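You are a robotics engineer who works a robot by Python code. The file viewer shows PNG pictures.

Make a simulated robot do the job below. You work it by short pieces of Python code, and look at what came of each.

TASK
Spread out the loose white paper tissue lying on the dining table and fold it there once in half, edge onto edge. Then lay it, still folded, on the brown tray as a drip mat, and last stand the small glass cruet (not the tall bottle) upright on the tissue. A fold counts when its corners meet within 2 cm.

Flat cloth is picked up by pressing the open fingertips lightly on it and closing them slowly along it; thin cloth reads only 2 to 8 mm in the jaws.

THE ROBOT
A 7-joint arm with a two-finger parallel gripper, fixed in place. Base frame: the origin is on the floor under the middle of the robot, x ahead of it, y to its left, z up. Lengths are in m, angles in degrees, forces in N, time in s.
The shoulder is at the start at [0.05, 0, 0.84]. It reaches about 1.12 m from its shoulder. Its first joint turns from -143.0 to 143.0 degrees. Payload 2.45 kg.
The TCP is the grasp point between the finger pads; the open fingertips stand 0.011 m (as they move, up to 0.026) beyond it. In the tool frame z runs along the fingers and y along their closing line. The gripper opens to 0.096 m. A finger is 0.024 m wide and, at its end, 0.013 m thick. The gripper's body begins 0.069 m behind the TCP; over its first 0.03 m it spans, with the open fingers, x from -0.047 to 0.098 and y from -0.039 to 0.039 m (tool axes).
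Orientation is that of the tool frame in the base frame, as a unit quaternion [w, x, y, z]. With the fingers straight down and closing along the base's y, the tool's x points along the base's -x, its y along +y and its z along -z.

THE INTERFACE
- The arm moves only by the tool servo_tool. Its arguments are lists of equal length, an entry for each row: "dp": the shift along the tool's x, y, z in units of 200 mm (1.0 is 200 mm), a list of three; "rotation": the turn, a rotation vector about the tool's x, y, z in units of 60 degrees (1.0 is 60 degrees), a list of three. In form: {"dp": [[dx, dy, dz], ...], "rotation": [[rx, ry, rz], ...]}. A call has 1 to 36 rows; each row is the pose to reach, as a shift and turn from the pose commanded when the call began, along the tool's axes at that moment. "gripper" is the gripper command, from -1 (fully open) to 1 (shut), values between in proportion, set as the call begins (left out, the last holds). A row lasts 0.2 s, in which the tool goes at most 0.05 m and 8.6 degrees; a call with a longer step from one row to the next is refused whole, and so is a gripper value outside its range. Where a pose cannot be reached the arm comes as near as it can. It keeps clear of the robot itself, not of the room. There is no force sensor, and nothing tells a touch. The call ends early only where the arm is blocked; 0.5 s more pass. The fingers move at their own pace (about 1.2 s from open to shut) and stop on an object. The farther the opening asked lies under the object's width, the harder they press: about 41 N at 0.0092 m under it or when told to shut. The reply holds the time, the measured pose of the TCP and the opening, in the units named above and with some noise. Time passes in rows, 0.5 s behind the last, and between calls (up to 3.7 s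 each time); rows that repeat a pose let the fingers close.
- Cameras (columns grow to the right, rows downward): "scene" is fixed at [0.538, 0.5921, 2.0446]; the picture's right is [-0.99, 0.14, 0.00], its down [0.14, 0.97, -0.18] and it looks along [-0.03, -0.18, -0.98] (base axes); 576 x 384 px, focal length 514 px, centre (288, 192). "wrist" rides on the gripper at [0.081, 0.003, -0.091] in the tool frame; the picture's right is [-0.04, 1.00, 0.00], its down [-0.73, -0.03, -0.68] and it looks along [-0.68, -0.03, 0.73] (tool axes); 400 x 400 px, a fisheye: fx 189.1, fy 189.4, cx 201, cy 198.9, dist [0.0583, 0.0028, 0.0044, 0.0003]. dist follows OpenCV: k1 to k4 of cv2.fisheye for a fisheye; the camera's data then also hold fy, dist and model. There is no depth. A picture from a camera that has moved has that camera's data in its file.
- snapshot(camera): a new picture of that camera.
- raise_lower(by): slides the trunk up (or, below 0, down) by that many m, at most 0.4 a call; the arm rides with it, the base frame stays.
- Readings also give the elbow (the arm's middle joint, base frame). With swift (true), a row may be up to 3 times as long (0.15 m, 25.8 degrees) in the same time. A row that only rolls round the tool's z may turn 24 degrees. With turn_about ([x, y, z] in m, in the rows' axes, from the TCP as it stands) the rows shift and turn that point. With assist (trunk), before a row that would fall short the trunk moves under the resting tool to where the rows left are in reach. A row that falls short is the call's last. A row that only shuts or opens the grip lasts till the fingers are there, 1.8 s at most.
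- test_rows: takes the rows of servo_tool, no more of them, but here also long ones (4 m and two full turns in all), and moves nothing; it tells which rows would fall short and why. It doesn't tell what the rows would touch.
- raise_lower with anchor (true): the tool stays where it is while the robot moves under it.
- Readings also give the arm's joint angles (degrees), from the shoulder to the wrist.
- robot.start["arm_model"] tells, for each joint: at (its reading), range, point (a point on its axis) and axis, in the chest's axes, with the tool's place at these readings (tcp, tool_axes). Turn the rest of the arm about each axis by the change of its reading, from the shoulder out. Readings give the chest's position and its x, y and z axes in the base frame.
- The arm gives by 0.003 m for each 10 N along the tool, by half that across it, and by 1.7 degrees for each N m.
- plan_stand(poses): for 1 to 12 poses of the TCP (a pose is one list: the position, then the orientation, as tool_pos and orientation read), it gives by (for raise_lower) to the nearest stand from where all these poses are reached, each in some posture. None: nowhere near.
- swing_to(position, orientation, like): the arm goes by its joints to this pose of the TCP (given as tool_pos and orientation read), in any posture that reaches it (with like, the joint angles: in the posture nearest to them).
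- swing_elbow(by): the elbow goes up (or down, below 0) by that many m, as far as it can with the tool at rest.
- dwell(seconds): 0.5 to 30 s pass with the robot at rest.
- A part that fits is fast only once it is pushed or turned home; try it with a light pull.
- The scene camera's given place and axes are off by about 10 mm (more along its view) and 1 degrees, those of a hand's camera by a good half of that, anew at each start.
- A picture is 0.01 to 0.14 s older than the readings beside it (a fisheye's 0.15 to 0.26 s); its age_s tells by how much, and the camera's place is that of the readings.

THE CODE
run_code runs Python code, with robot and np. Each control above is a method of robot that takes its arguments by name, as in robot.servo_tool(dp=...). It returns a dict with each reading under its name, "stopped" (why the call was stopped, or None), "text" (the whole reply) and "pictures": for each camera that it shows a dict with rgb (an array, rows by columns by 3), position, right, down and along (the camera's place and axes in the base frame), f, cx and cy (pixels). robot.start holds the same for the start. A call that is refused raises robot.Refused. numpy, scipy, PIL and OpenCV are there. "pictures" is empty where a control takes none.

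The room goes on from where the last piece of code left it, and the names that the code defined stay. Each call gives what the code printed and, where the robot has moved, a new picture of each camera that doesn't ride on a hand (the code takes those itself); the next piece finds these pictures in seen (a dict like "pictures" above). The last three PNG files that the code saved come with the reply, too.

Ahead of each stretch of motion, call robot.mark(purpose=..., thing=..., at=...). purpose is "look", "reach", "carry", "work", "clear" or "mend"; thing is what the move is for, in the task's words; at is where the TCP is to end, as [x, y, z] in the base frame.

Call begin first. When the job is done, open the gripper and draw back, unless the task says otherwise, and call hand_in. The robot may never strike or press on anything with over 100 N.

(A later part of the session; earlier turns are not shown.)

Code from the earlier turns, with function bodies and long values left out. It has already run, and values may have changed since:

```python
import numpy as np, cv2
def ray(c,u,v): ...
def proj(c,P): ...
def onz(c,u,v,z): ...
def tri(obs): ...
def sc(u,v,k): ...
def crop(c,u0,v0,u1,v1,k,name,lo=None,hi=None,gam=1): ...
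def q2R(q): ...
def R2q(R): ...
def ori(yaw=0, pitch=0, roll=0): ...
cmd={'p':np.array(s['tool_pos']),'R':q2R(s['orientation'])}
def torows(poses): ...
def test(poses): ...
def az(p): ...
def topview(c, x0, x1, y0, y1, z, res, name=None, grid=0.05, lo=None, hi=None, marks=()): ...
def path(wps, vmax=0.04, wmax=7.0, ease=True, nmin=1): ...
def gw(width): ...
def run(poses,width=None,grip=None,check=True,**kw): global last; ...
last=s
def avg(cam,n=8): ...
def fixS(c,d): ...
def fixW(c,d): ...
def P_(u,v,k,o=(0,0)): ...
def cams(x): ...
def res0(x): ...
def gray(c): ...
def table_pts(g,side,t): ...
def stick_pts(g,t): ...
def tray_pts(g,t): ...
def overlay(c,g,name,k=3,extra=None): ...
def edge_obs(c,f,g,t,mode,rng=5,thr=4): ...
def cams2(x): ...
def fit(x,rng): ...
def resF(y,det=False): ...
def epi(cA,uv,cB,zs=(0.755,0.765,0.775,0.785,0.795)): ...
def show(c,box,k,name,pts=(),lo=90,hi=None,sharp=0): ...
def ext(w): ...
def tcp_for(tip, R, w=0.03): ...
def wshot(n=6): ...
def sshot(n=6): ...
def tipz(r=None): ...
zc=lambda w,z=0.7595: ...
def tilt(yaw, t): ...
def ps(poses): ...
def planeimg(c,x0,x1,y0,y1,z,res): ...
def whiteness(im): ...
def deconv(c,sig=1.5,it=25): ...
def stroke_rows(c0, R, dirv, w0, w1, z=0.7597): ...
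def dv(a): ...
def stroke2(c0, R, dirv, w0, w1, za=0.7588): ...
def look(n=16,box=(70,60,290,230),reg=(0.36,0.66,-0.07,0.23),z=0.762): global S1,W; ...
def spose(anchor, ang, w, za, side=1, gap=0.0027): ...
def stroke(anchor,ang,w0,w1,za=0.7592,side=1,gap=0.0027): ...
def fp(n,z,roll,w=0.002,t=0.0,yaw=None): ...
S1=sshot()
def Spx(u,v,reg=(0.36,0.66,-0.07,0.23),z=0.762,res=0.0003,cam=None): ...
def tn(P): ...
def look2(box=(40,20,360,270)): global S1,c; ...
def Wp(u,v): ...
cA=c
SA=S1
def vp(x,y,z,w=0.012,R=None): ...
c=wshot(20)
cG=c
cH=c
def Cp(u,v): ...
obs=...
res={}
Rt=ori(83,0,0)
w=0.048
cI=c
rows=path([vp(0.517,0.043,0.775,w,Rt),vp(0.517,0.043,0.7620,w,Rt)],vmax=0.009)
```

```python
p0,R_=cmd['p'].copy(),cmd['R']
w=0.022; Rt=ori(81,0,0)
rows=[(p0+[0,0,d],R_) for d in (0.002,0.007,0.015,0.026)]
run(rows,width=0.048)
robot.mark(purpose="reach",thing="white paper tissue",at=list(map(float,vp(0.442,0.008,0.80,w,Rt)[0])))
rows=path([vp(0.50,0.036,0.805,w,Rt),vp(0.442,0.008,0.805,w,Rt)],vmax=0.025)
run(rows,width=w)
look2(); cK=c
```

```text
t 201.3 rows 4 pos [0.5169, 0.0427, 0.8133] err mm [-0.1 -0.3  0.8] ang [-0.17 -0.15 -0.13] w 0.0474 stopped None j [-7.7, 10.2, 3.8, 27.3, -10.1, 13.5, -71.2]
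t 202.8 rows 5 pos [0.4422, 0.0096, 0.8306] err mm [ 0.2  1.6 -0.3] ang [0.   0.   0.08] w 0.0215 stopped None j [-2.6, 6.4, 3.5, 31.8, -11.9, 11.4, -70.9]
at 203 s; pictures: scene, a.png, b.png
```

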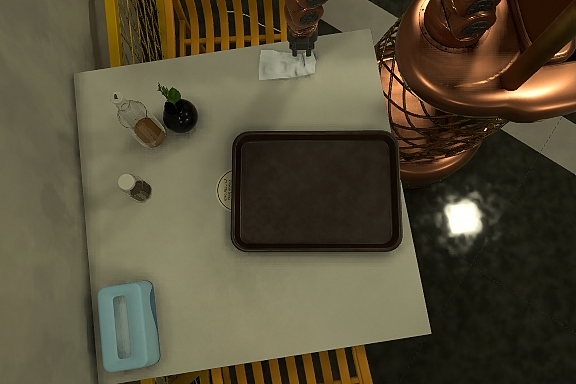

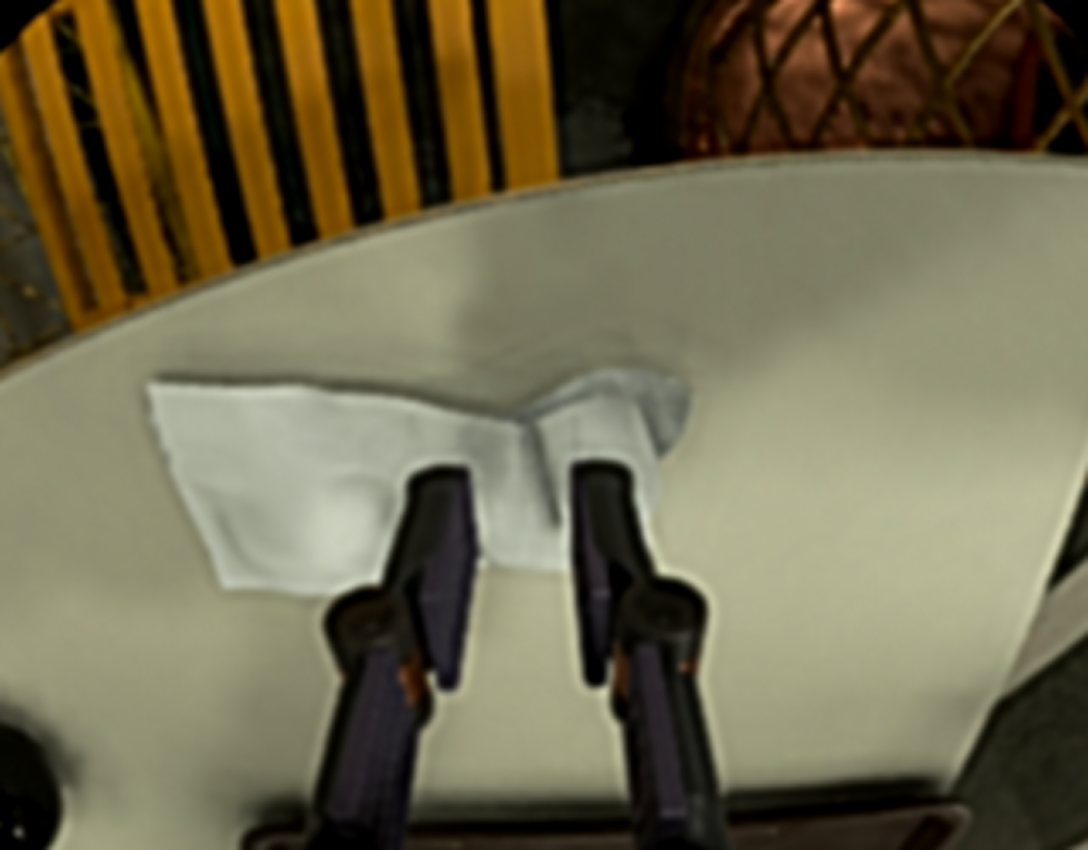

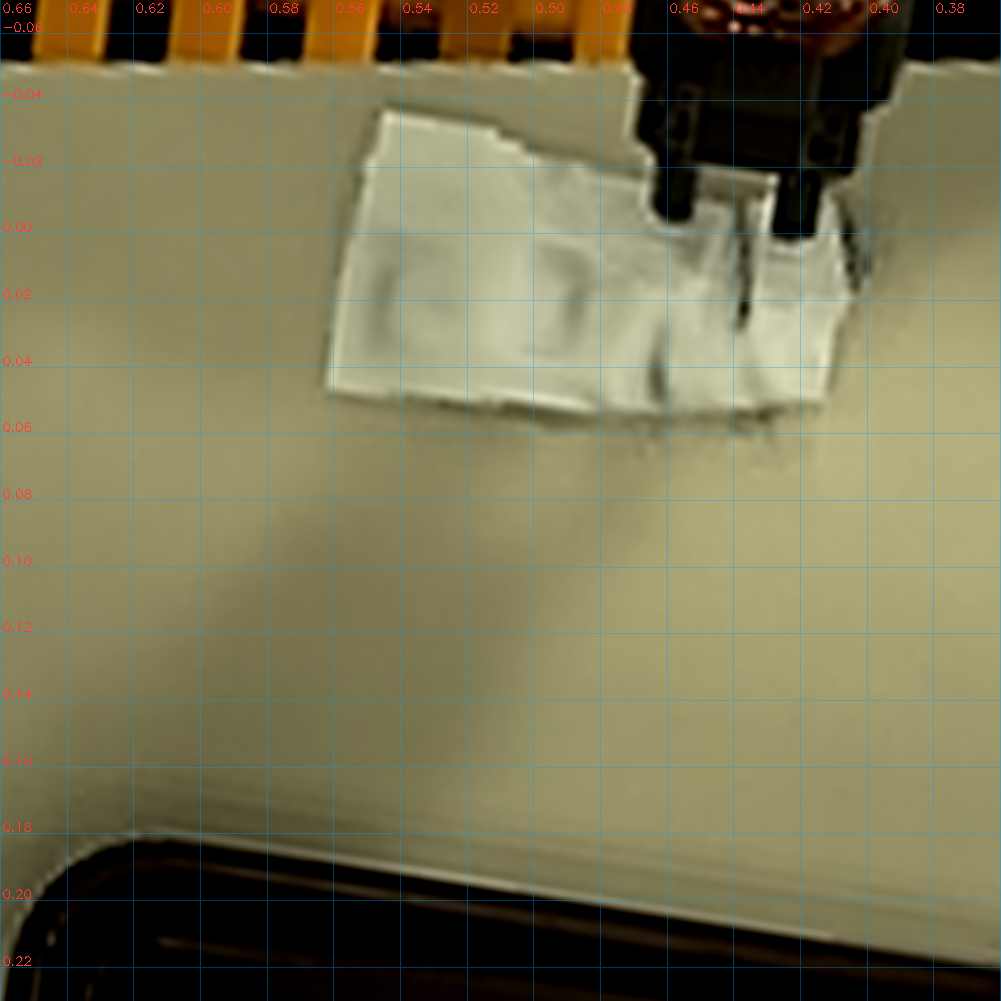

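```python
an=np.array([0.4595,0.004])
robot.mark(purpose="work",thing="white paper tissue",at=list(map(float,spose(an,171,0.038,0.7612,1,0)[0])))
rows=path([spose(an,171,0.022,0.780,1,0),spose(an,171,0.022,0.7615,1,0)],vmax=0.012)
run(rows,width=0.022); print(tipz())
c=wshot(10); show(deconv(c,it=5),(130,110,290,220),6.5,'c.png',lo=30,hi=210); cL=c
run([spose(an,171,0.031,0.7612,1,0)],width=0.031); print(tipz())
look2(); cM=c
show(deconv(c,it=5),(130,110,290,220),6.5,'a.png',lo=30,hi=210)
```

```text
t 204.1 rows 5 pos [0.4435, 0.0059, 0.7887] err mm [ 1.3 -0.8  1.3] ang [0.   0.   0.08] w 0.0215 stopped None j [-1.8, 8.2, 3.0, 32.4, -12.4, 8.8, -70.6]
[[ 0.456   0.0161  0.7627]
 [ 0.4523 -0.0076  0.7627]
 [ 0.4347  0.0194  0.7627]
 [ 0.431  -0.0043  0.7627]]
t 205.1 rows 1 pos [0.4379, 0.007, 0.7875] err mm [ 0.1 -0.4  0.6] ang [-0.03 -0.32 -0.08] w 0.0303 stopped None j [-1.8, 8.0, 2.9, 32.7, -12.4, 8.4, -70.3]
[[ 0.4549  0.0164  0.7619]
 [ 0.4511 -0.0073  0.7619]
 [ 0.425   0.0212  0.7617]
 [ 0.4212 -0.0025  0.7617]]
at 205 s; pictures: scene, c.png, b.png, a.png
```

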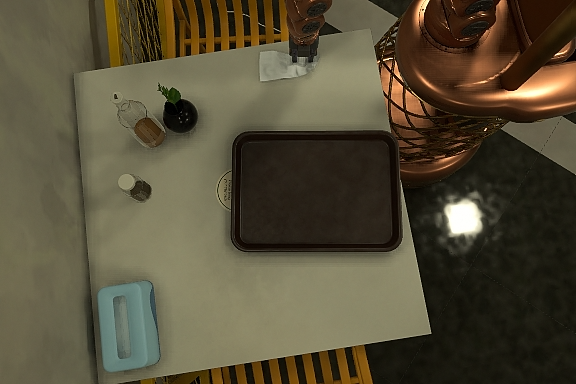

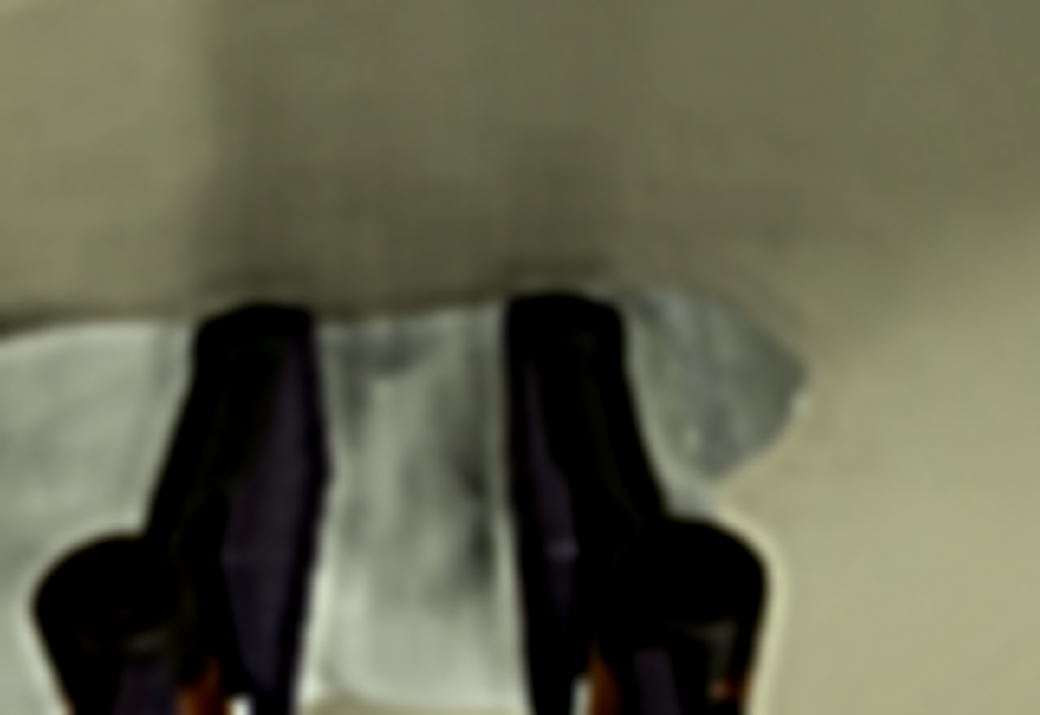

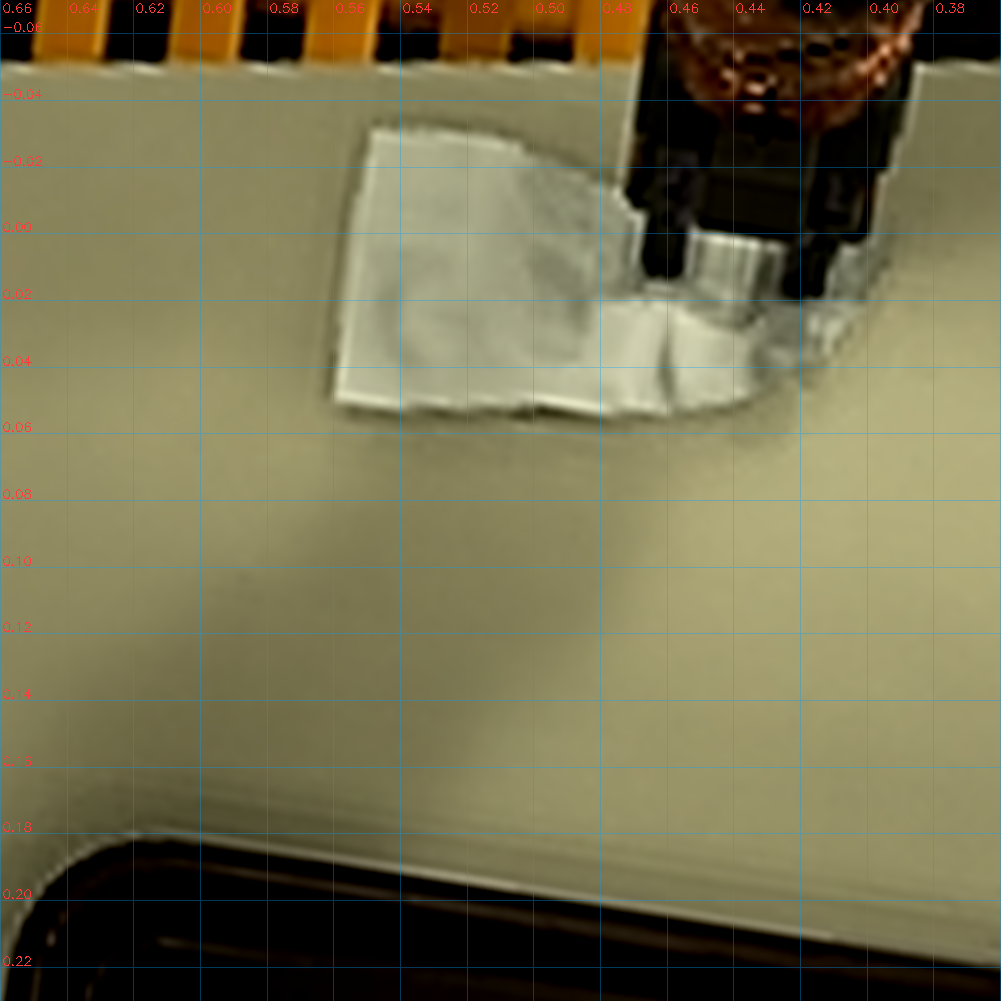

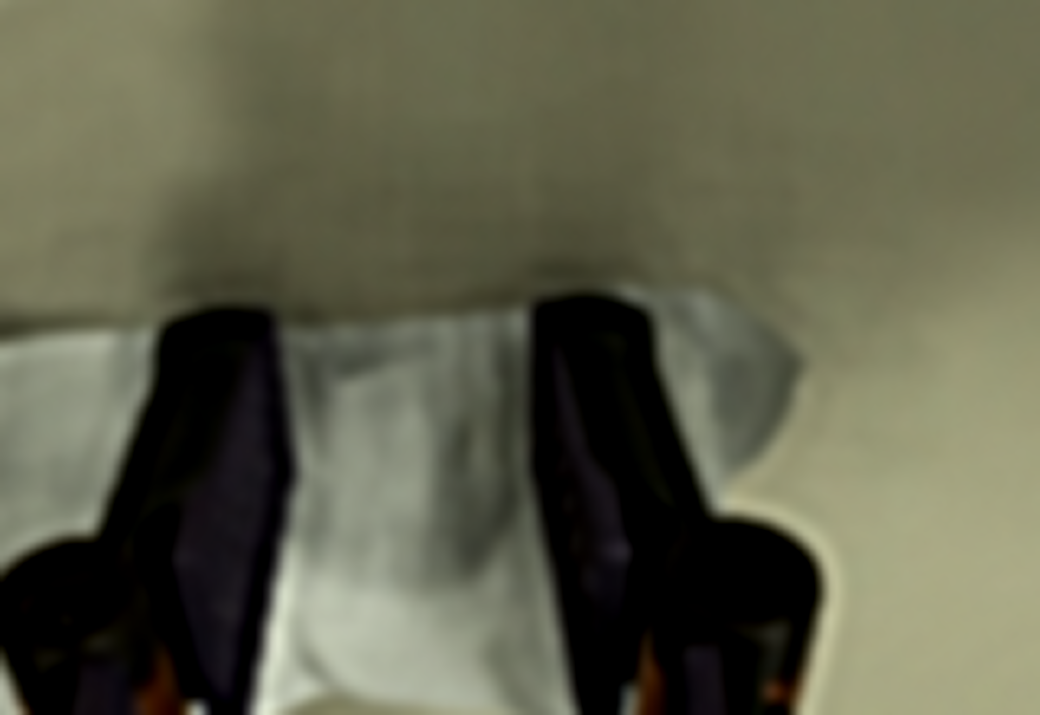

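```python
run([spose(an,171,0.039,0.7610,1,0.0012)],width=0.039); print(tipz())
look2(); cN=c
c=wshot(20)
show(deconv(c,it=5),(130,110,290,220),6.5,'a.png',lo=60,hi=190)
```

```text
t 205.8 rows 1 pos [0.4356, 0.008, 0.7869] err mm [ 1.2  0.  -0.1] ang [-0.07 -0.59 -0.08] w 0.0385 stopped None j [-1.8, 8.1, 3.2, 32.6, -12.4, 8.9, -70.5]
[[ 4.562e-01  1.690e-02  7.612e-01]
 [ 4.524e-01 -6.800e-03  7.612e-01]
 [ 4.182e-01  2.290e-02  7.617e-01]
 [ 4.144e-01 -7.000e-04  7.617e-01]]
at 206 s; pictures: scene, b.png, a.png
```

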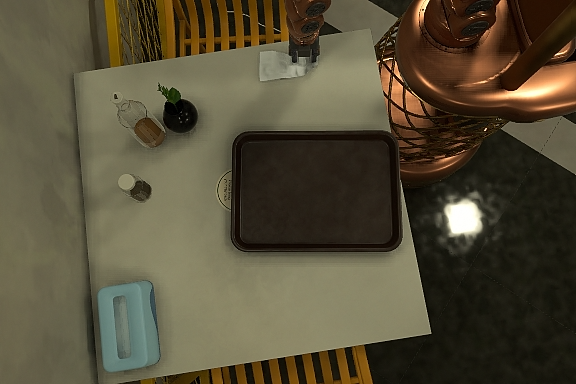

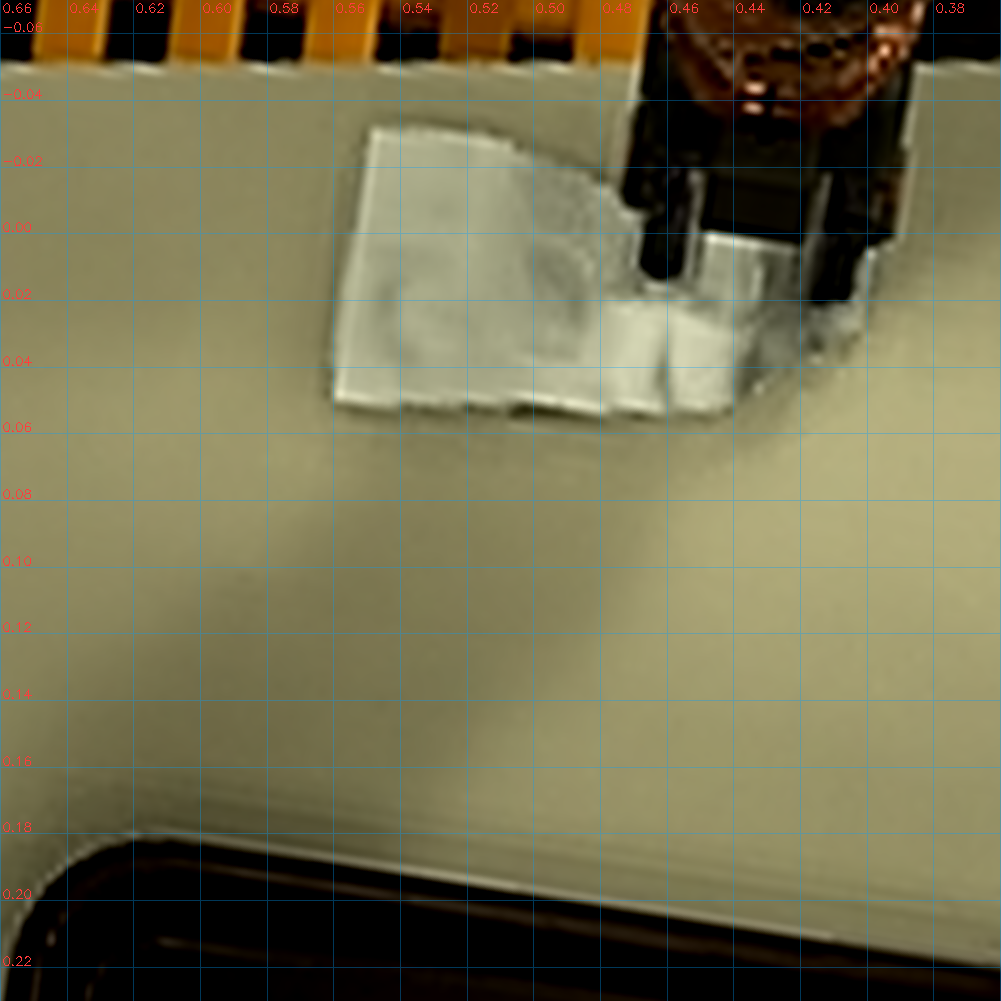

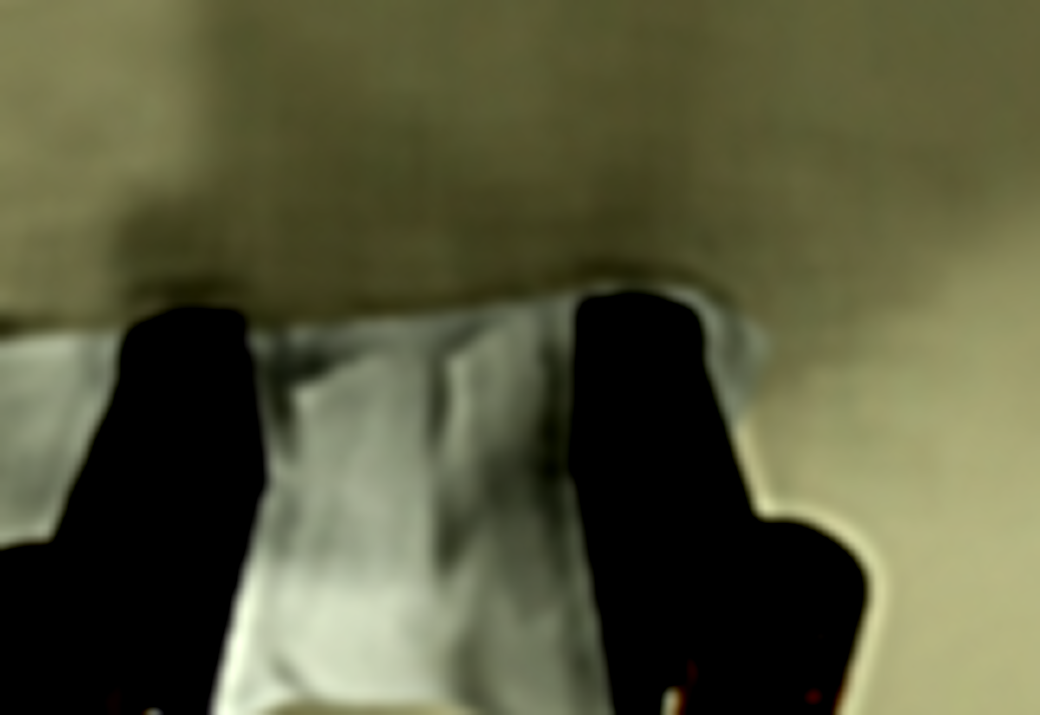

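```python
p0,R_=cmd['p'].copy(),cmd['R']
robot.mark(purpose="clear",thing="white paper tissue",at=list(map(float,p0+[0,0,0.055])))
rows=[(p0+[0,0,d],R_) for d in (0.002,0.005,0.010,0.017,0.026,0.037,0.048,0.055)]
run(rows,width=0.039)
look2(); cO=c; SO=S1
show(deconv(c,it=5),(130,90,290,200),6.5,'c.png',lo=40,hi=210)
```

```text
t 207.8 rows 8 pos [0.4343, 0.0083, 0.841] err mm [-0.1  0.3 -1. ] ang [-0.03 -0.1  -0.01] w 0.0385 stopped None j [-2.6, 5.9, 4.1, 31.6, -12.7, 12.5, -70.6]
at 208 s; pictures: scene, a.png, b.png, c.png
```

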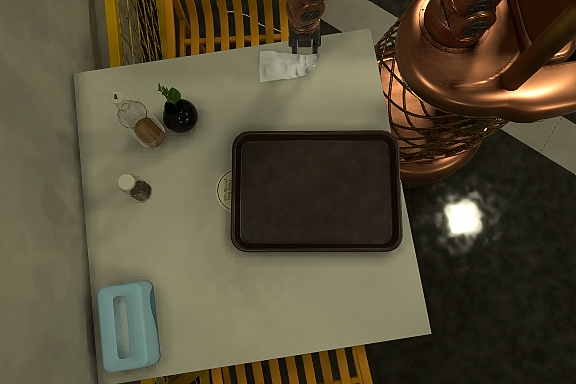

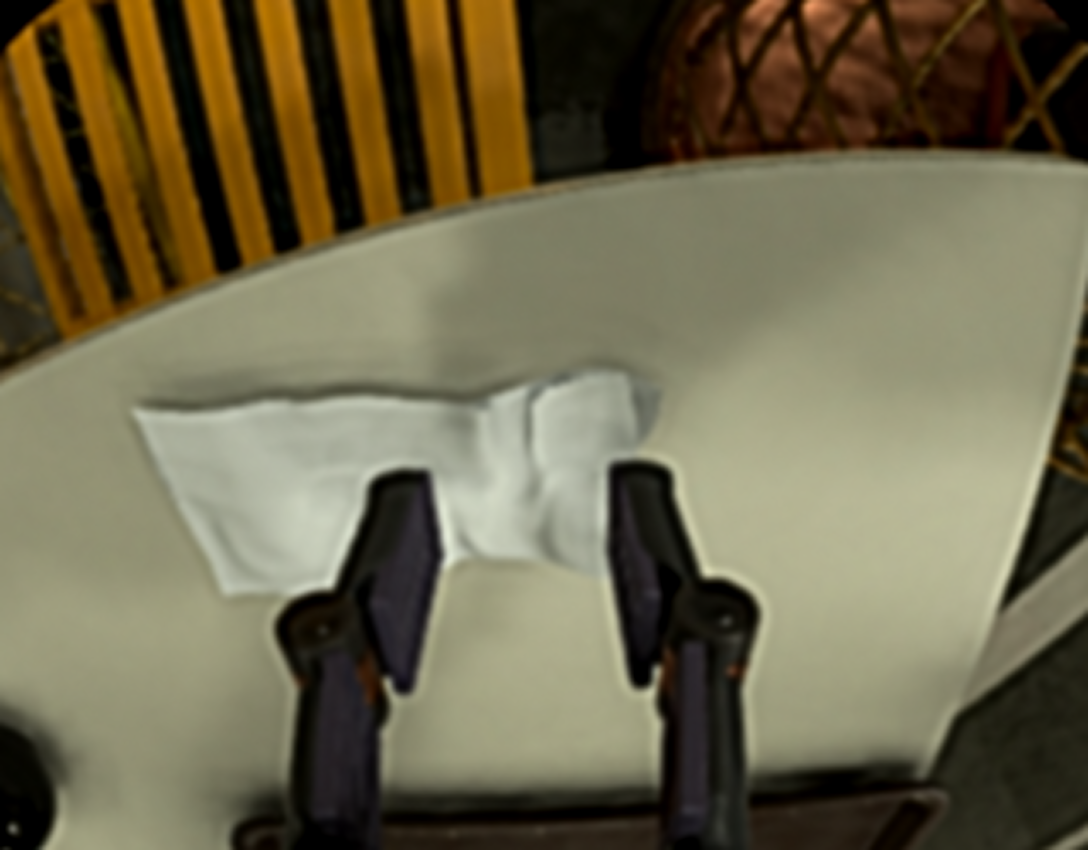

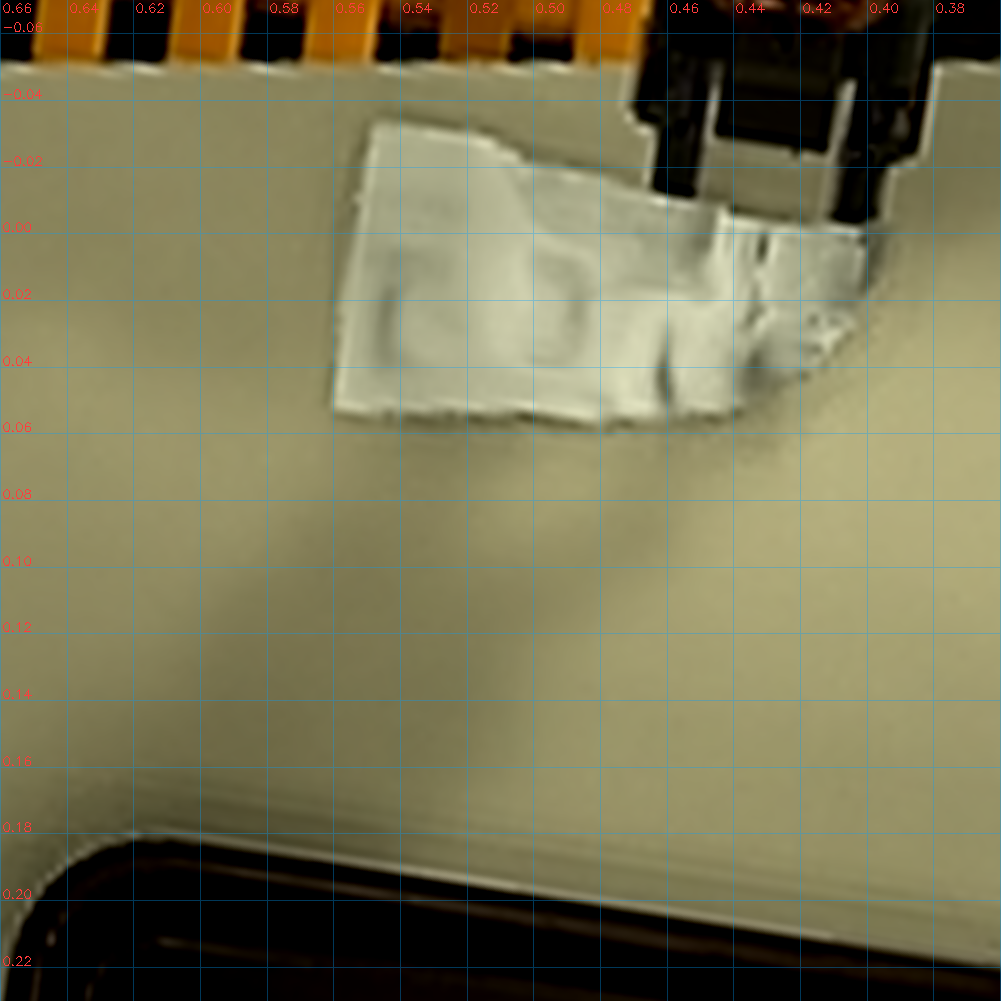

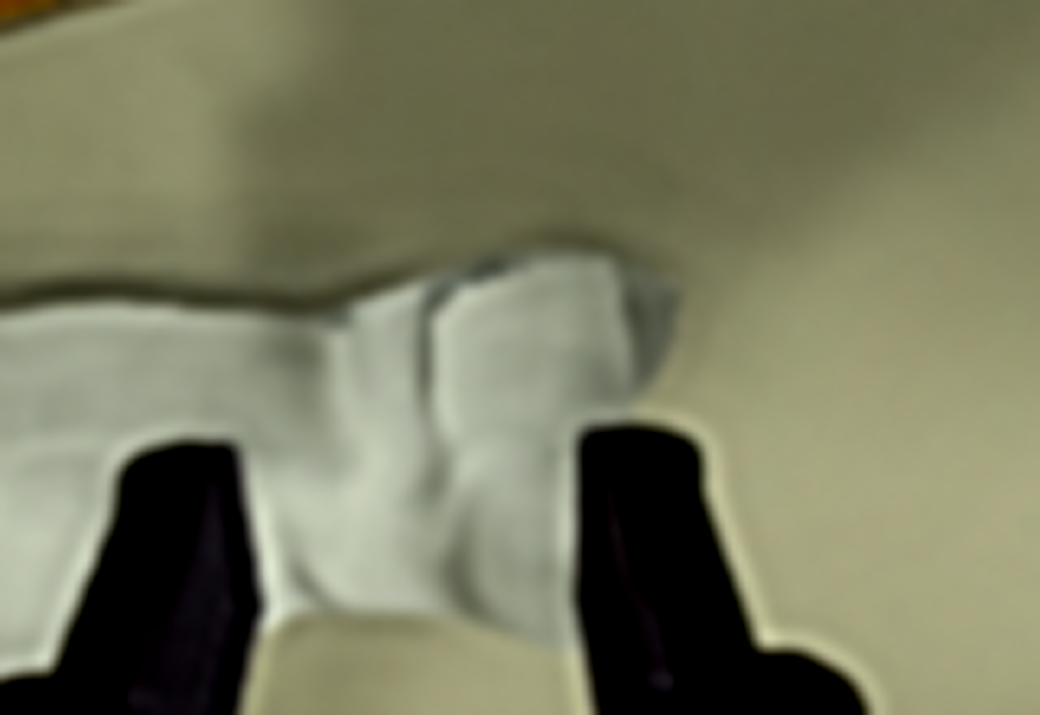

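```python
S2=sshot(30)
im=topview(deconv(S2,it=6),0.37,0.50,-0.03,0.08,0.762,0.00013,'b.png',grid=0.02,lo=60,hi=220)
def Op(u,v): return P_(u,v,6.5,(130,90))
for nm,(u,v) in dict(D=(615,258),C=(682,290),Fn=(570,648),k=(470,620),k2=(380,610)).items():
    print(nm)
    for z in (0.76,0.77,0.78,0.79,0.80):
        P=onz(cO,*Op(u,v),z); s=proj(S1,P)[0]; q=onz(S1,*s,0.762)
        print('   z',z,np.round(P,3),'top view',np.round(q[:2],3),'px',int((0.50-q[0])/0.00013),int((q[1]+0.03)/0.00013))
```

```text
D
   z 0.76 [0.402 0.002 0.76 ] top view [0.402 0.003] px 751 252
   z 0.77 [ 0.403 -0.002  0.77 ] top view [ 0.402 -0.006] px 753 184
   z 0.78 [ 0.404 -0.006  0.78 ] top view [ 0.402 -0.015] px 756 115
   z 0.79 [ 0.405 -0.01   0.79 ] top view [ 0.401 -0.024] px 758 45
   z 0.8 [ 0.405 -0.015  0.8  ] top view [ 0.401 -0.033] px 761 -25
C
   z 0.76 [0.393 0.009 0.76 ] top view [0.393 0.01 ] px 824 306
   z 0.77 [0.394 0.004 0.77 ] top view [0.393 0.001] px 823 235
   z 0.78 [ 0.395 -0.     0.78 ] top view [ 0.393 -0.009] px 822 163
   z 0.79 [ 0.397 -0.005  0.79 ] top view [ 0.393 -0.018] px 820 90
   z 0.8 [ 0.398 -0.009  0.8  ] top view [ 0.393 -0.028] px 819 16
Fn
   z 0.76 [0.419 0.076 0.76 ] top view [0.419 0.076] px 619 818
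   z 0.77 [0.419 0.067 0.77 ] top view [0.418 0.064] px 628 722
   z 0.78 [0.419 0.059 0.78 ] top view [0.417 0.051] px 637 624
   z 0.79 [0.419 0.051 0.79 ] top view [0.416 0.038] px 646 525
   z 0.8 [0.419 0.042 0.8  ] top view [0.415 0.025] px 656 424
k
   z 0.76 [0.436 0.065 0.76 ] top view [0.436 0.066] px 490 739
   z 0.77 [0.435 0.057 0.77 ] top view [0.434 0.054] px 505 646
   z 0.78 [0.434 0.05  0.78 ] top view [0.432 0.042] px 520 553
   z 0.79 [0.433 0.042 0.79 ] top view [0.43 0.03] px 536 458
   z 0.8 [0.432 0.034 0.8  ] top view [0.428 0.017] px 552 361
k2
   z 0.76 [0.451 0.06  0.76 ] top view [0.452 0.06 ] px 372 695
   z 0.77 [0.449 0.052 0.77 ] top view [0.449 0.049] px 393 605
   z 0.78 [0.447 0.045 0.78 ] top view [0.446 0.037] px 414 514
   z 0.79 [0.445 0.037 0.79 ] top view [0.443 0.025] px 436 421
   z 0.8 [0.443 0.03  0.8  ] top view [0.44  0.012] px 458 326
at 208 s; pictures: b.png
```

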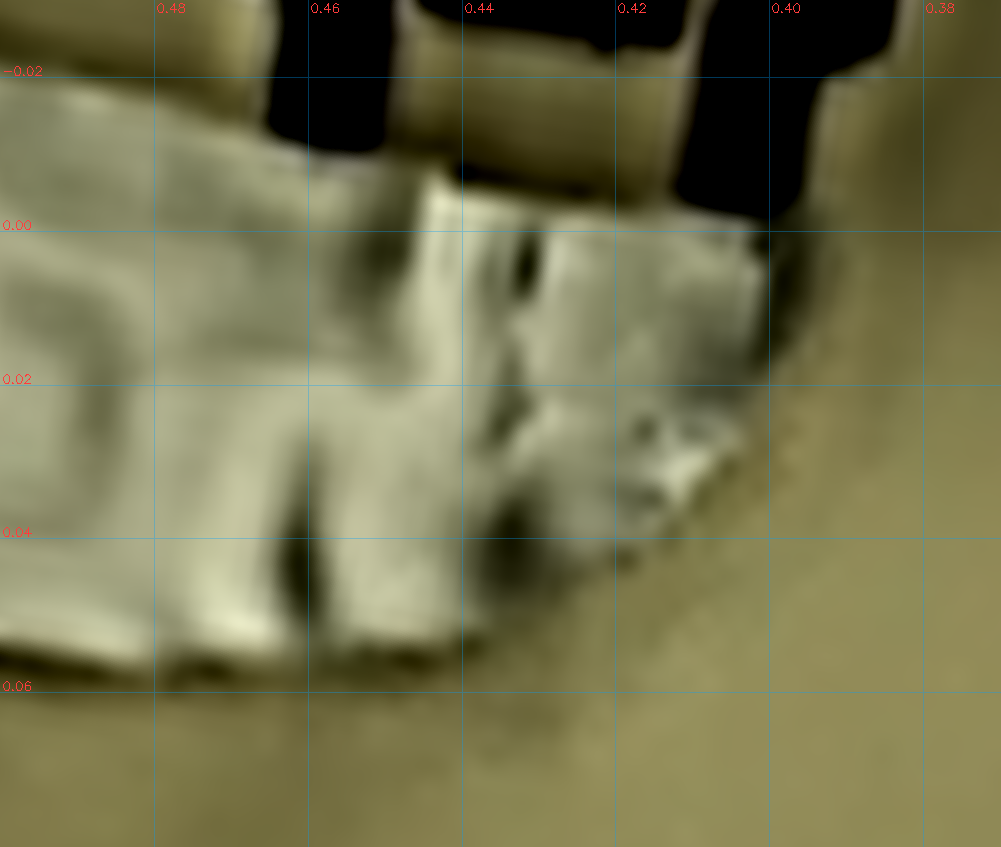

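```python
def Ap(u,v): return P_(u,v,12,(165,160))
PA,e=tri([(cA,*Ap(432,768)),(SA,*Spx(412,116,cam=SA))]); print('A',PA.round(4),e)
for nm,(u,v) in dict(B1=(318,720),B2=(350,742),e1=(262,420),e2=(270,250)).items():
    print(nm,[onz(cA,*Ap(u,v),z).round(3) for z in (0.757,0.760,0.763,0.766)])
print(cmd['p'],last['joint angles'])
for yaw in (-9,15,30):
  for roll in (-45,-55):
    R=ori(yaw,0,roll); tip=np.array([0.425,0.035,0.775]); p=tip-R.apply([0,0,0.0255])
    print(yaw,roll,test([(p+[0,0,0.05],R),(p,R)])['text'][:200])
```

```text
A [ 0.5354 -0.0255  0.7774] [0.0022, 0.0022]
B1 [array([ 0.552, -0.015,  0.757]), array([ 0.545, -0.018,  0.76 ]), array([ 0.539, -0.021,  0.763]), array([ 0.532, -0.025,  0.766])]
B2 [array([ 0.562, -0.012,  0.757]), array([ 0.555, -0.015,  0.76 ]), array([ 0.548, -0.018,  0.763]), array([ 0.541, -0.022,  0.766])]
e1 [array([ 0.51 , -0.01 ,  0.757]), array([ 0.505, -0.014,  0.76 ]), array([ 0.5  , -0.017,  0.763]), array([ 0.495, -0.02 ,  0.766])]
e2 [array([ 0.496, -0.004,  0.757]), array([ 0.491, -0.007,  0.76 ]), array([ 0.487, -0.011,  0.763]), array([ 0.482, -0.014,  0.766])]
[0.43440656 0.00797441 0.84202323] [-2.6, 5.9, 4.1, 31.6, -12.7, 12.5, -70.6]
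-9 -45 every row is in reach
-9 -55 every row is in reach
15 -45 every row is in reach
15 -55 every row is in reach
30 -45 every row is in reach
30 -55 would fall short: row 1 (row 1: joint 4 at its end (1 is at the shoulder); short by 0.022 m and 33.0 degrees; another posture of the arm reaches the last pose; with assist the robot looks for a place
at 208 s; pictures: scene
```

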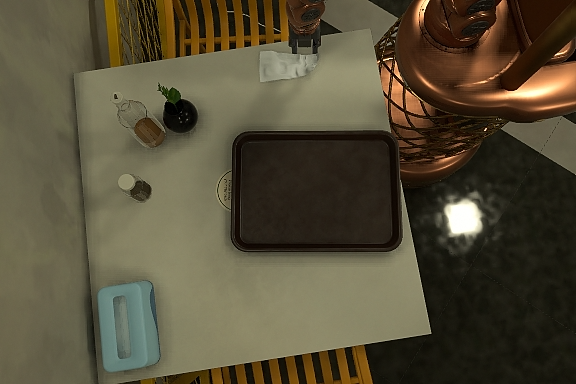

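```python
Rg=ori(30,0,-42); zt=Rg.apply([0,0,1]); w=0.024
tipg=np.array([0.421,0.040,0.7775])
def gp(tip,R=None,w=0.024):
    R=Rg if R is None else R
    return (np.array(tip)-R.apply([0,0,ext(w)]),R)
pre=tipg-zt*0.038
robot.mark(purpose="reach",thing="white paper tissue",at=list(map(float,gp(tipg)[0])))
rows=path([gp([0.410,0.052,0.822],ori(45,0,-30)),gp(pre)],vmax=0.025,wmax=7.5)
print(test(rows+[gp(tipg)])['text'])
run(rows,width=w)
look2(); cP=c; SP=S1
```

```text
would fall short: row 6, 7, 8, 9, 10, 11, 12, 13 (row 6: joint 4 at its end (1 is at the shoulder); short by 0.007 m and 5.0 degrees; another posture of the arm reaches the last pose; with assist the robot looks for a place from which the rows are in reach)
t 209.3 rows 12 pos [0.4078, 0.0422, 0.8434] err mm [  8.2 -34.8  18.4] ang [15.94 19.18 28.47] w 0.0236 stopped None j [-18.6, 3.0, -7.7, 36.7, -0.3, 5.0, -37.3]
at 209 s; pictures: scene, a.png, b.png
```

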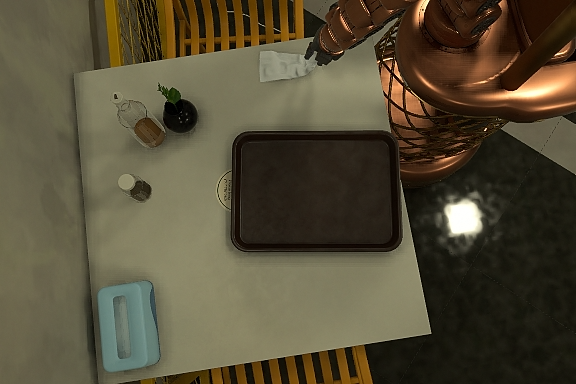

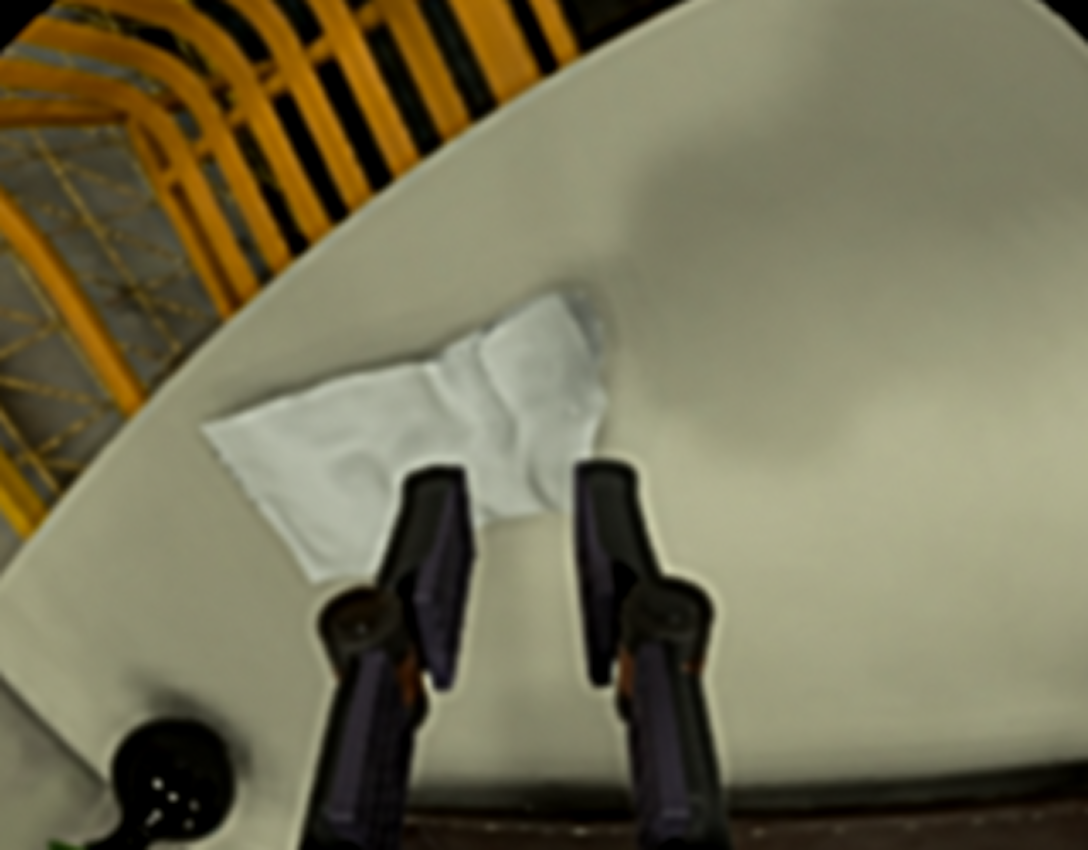

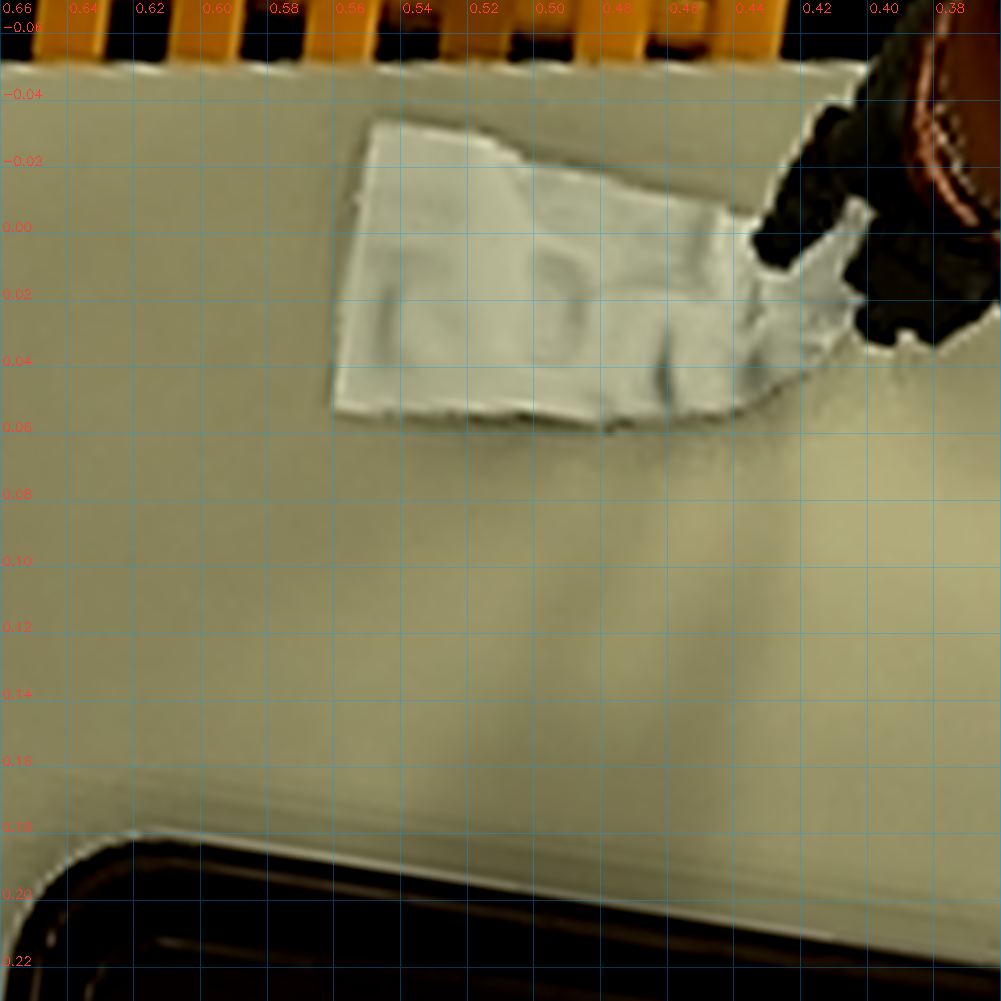

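```python
print(last['text'])
cmd['p']=np.array(last['tool_pos'],float); cmd['R']=q2R(last['orientation'])
print(robot.test_rows(dp=[[0,0,0]],rotation=[[0,0,0]])['text'])
P,e=tri([(cO,*Op(470,620)),(cP,*Wp(555,511))]); print('k',P.round(4),e)
P,e=tri([(cO,*Op(615,258)),(cP,*Wp(558,294)),(SO,*Spx(866,228,cam=SO))]); print('D',P.round(4),e)
P,e=tri([(cO,*Op(682,290)),(cP,*Wp(583,287))]); print('C',P.round(4),e)
P,e=tri([(cO,*Wp(133,409)),(cP,*Wp(201,427)),(SP,*Spx(372,122,cam=SP))]); print('A',P.round(4),e)
P,e=tri([(cO,*Wp(224,594)),(cP,*Wp(313,581)),(SP,*Spx(333,410,cam=SP))]); print('Ff',P.round(4),e)
P,e=tri([(cP,*Wp(607,400)),(SO,*Spx(853,325,cam=SO))]); print('M',P.round(4),e)
for yaw in (0,8,15,22):
  for roll in (-38,-45):
    Rg=ori(yaw,0,roll); zt=Rg.apply([0,0,1]); pre=tipg-zt*0.034
    rows=path([gp([0.420,0.052,0.815],ori((yaw+60)/2-5,0,-25)),gp(pre),gp(tipg)],vmax=0.025,wmax=7.5)
    print(yaw,roll,test(rows)['text'][:150])
```

```text
time_s: 209.3
tool_pos: [0.4078, 0.0422, 0.8434]
orientation: [0.057, -0.493, 0.857, -0.142]
width: 0.0236
joint angles: [-18.6, 3.0, -7.7, 36.7, -0.3, 5.0, -37.3]
elbow: [0.247, 0.1101, 1.2893]
out of reach, approached as far as the arm can: row 6 (row 6: joint 4 at its end (1 is at the shoulder); short by 0.007 m and 5.0 degrees)
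joints allow a turn about the tool's z of: [250.0, -190.0]
trunk travel left (down, up): [-0.5, 0.14]
chest position: [0.0011, 0.0008, 0.9255]
chest axes: [[1.0, -0.0001, 0.0], [0.0001, 1.0, -0.0002], [0.0, 0.0002, 1.0]]
every row is in reach
k [0.4352 0.0575 0.7706] [0.0004, 0.0004]
D [4.017e-01 6.000e-04 7.656e-01] [0.0012, 0.0011, 0.0011]
C [0.3936 0.0034 0.7709] [0.0007, 0.0007]
A [ 0.5474 -0.0288  0.7697] [0.0017, 0.0006, 0.0012]
Ff [0.5603 0.0513 0.7611] [0.0012, 0.0022, 0.0012]
M [0.404  0.0321 0.7705] [0.0013, 0.0013]
0 -38 every row is in reach
0 -45 every row is in reach
8 -38 every row is in reach
8 -45 every row is in reach
15 -38 every row is in reach
15 -45 every row is in reach
22 -38 every row is in reach
22 -45 every row is in reach
at 209 s; pictures: scene
```

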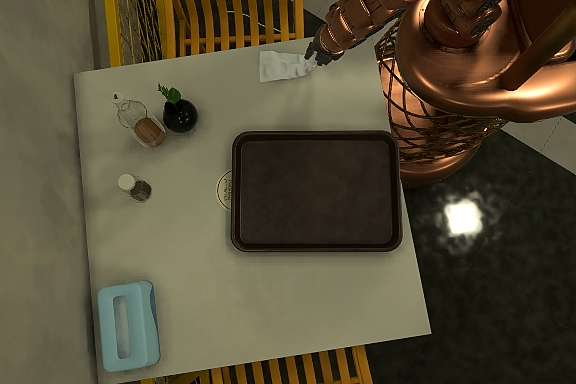

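```python
def go(rows,**kw):
    t=test(rows)['text']
    if not t.startswith('every row'):
        print('NOT RUN:',t); return None
    return run(rows,**kw)
Rg=ori(20,0,-42); zt=Rg.apply([0,0,1]); w=0.024
tipg=np.array([0.421,0.040,0.7775]); pre=tipg-zt*0.034
robot.mark(purpose="reach",thing="white paper tissue",at=list(map(float,gp(tipg)[0])))
rows=path([gp([0.419,0.052,0.815],ori(35,0,-27)),gp(pre)],vmax=0.025,wmax=7.5)
go(rows,width=w)
look2(); cQ=c; SQ=S1
show(deconv(c,it=5),(140,110,260,220),8,'c.png',lo=30,hi=210)
```

```text
t 211.3 rows 8 pos [0.4081, 0.0786, 0.8222] err mm [0.8 0.9 0.2] ang [ 0.16 -0.17  0.05] w 0.0236 stopped None j [-34.1, 9.0, -29.8, 32.6, 27.7, 13.8, 10.4]
at 211 s; pictures: scene, a.png, b.png, c.png
```

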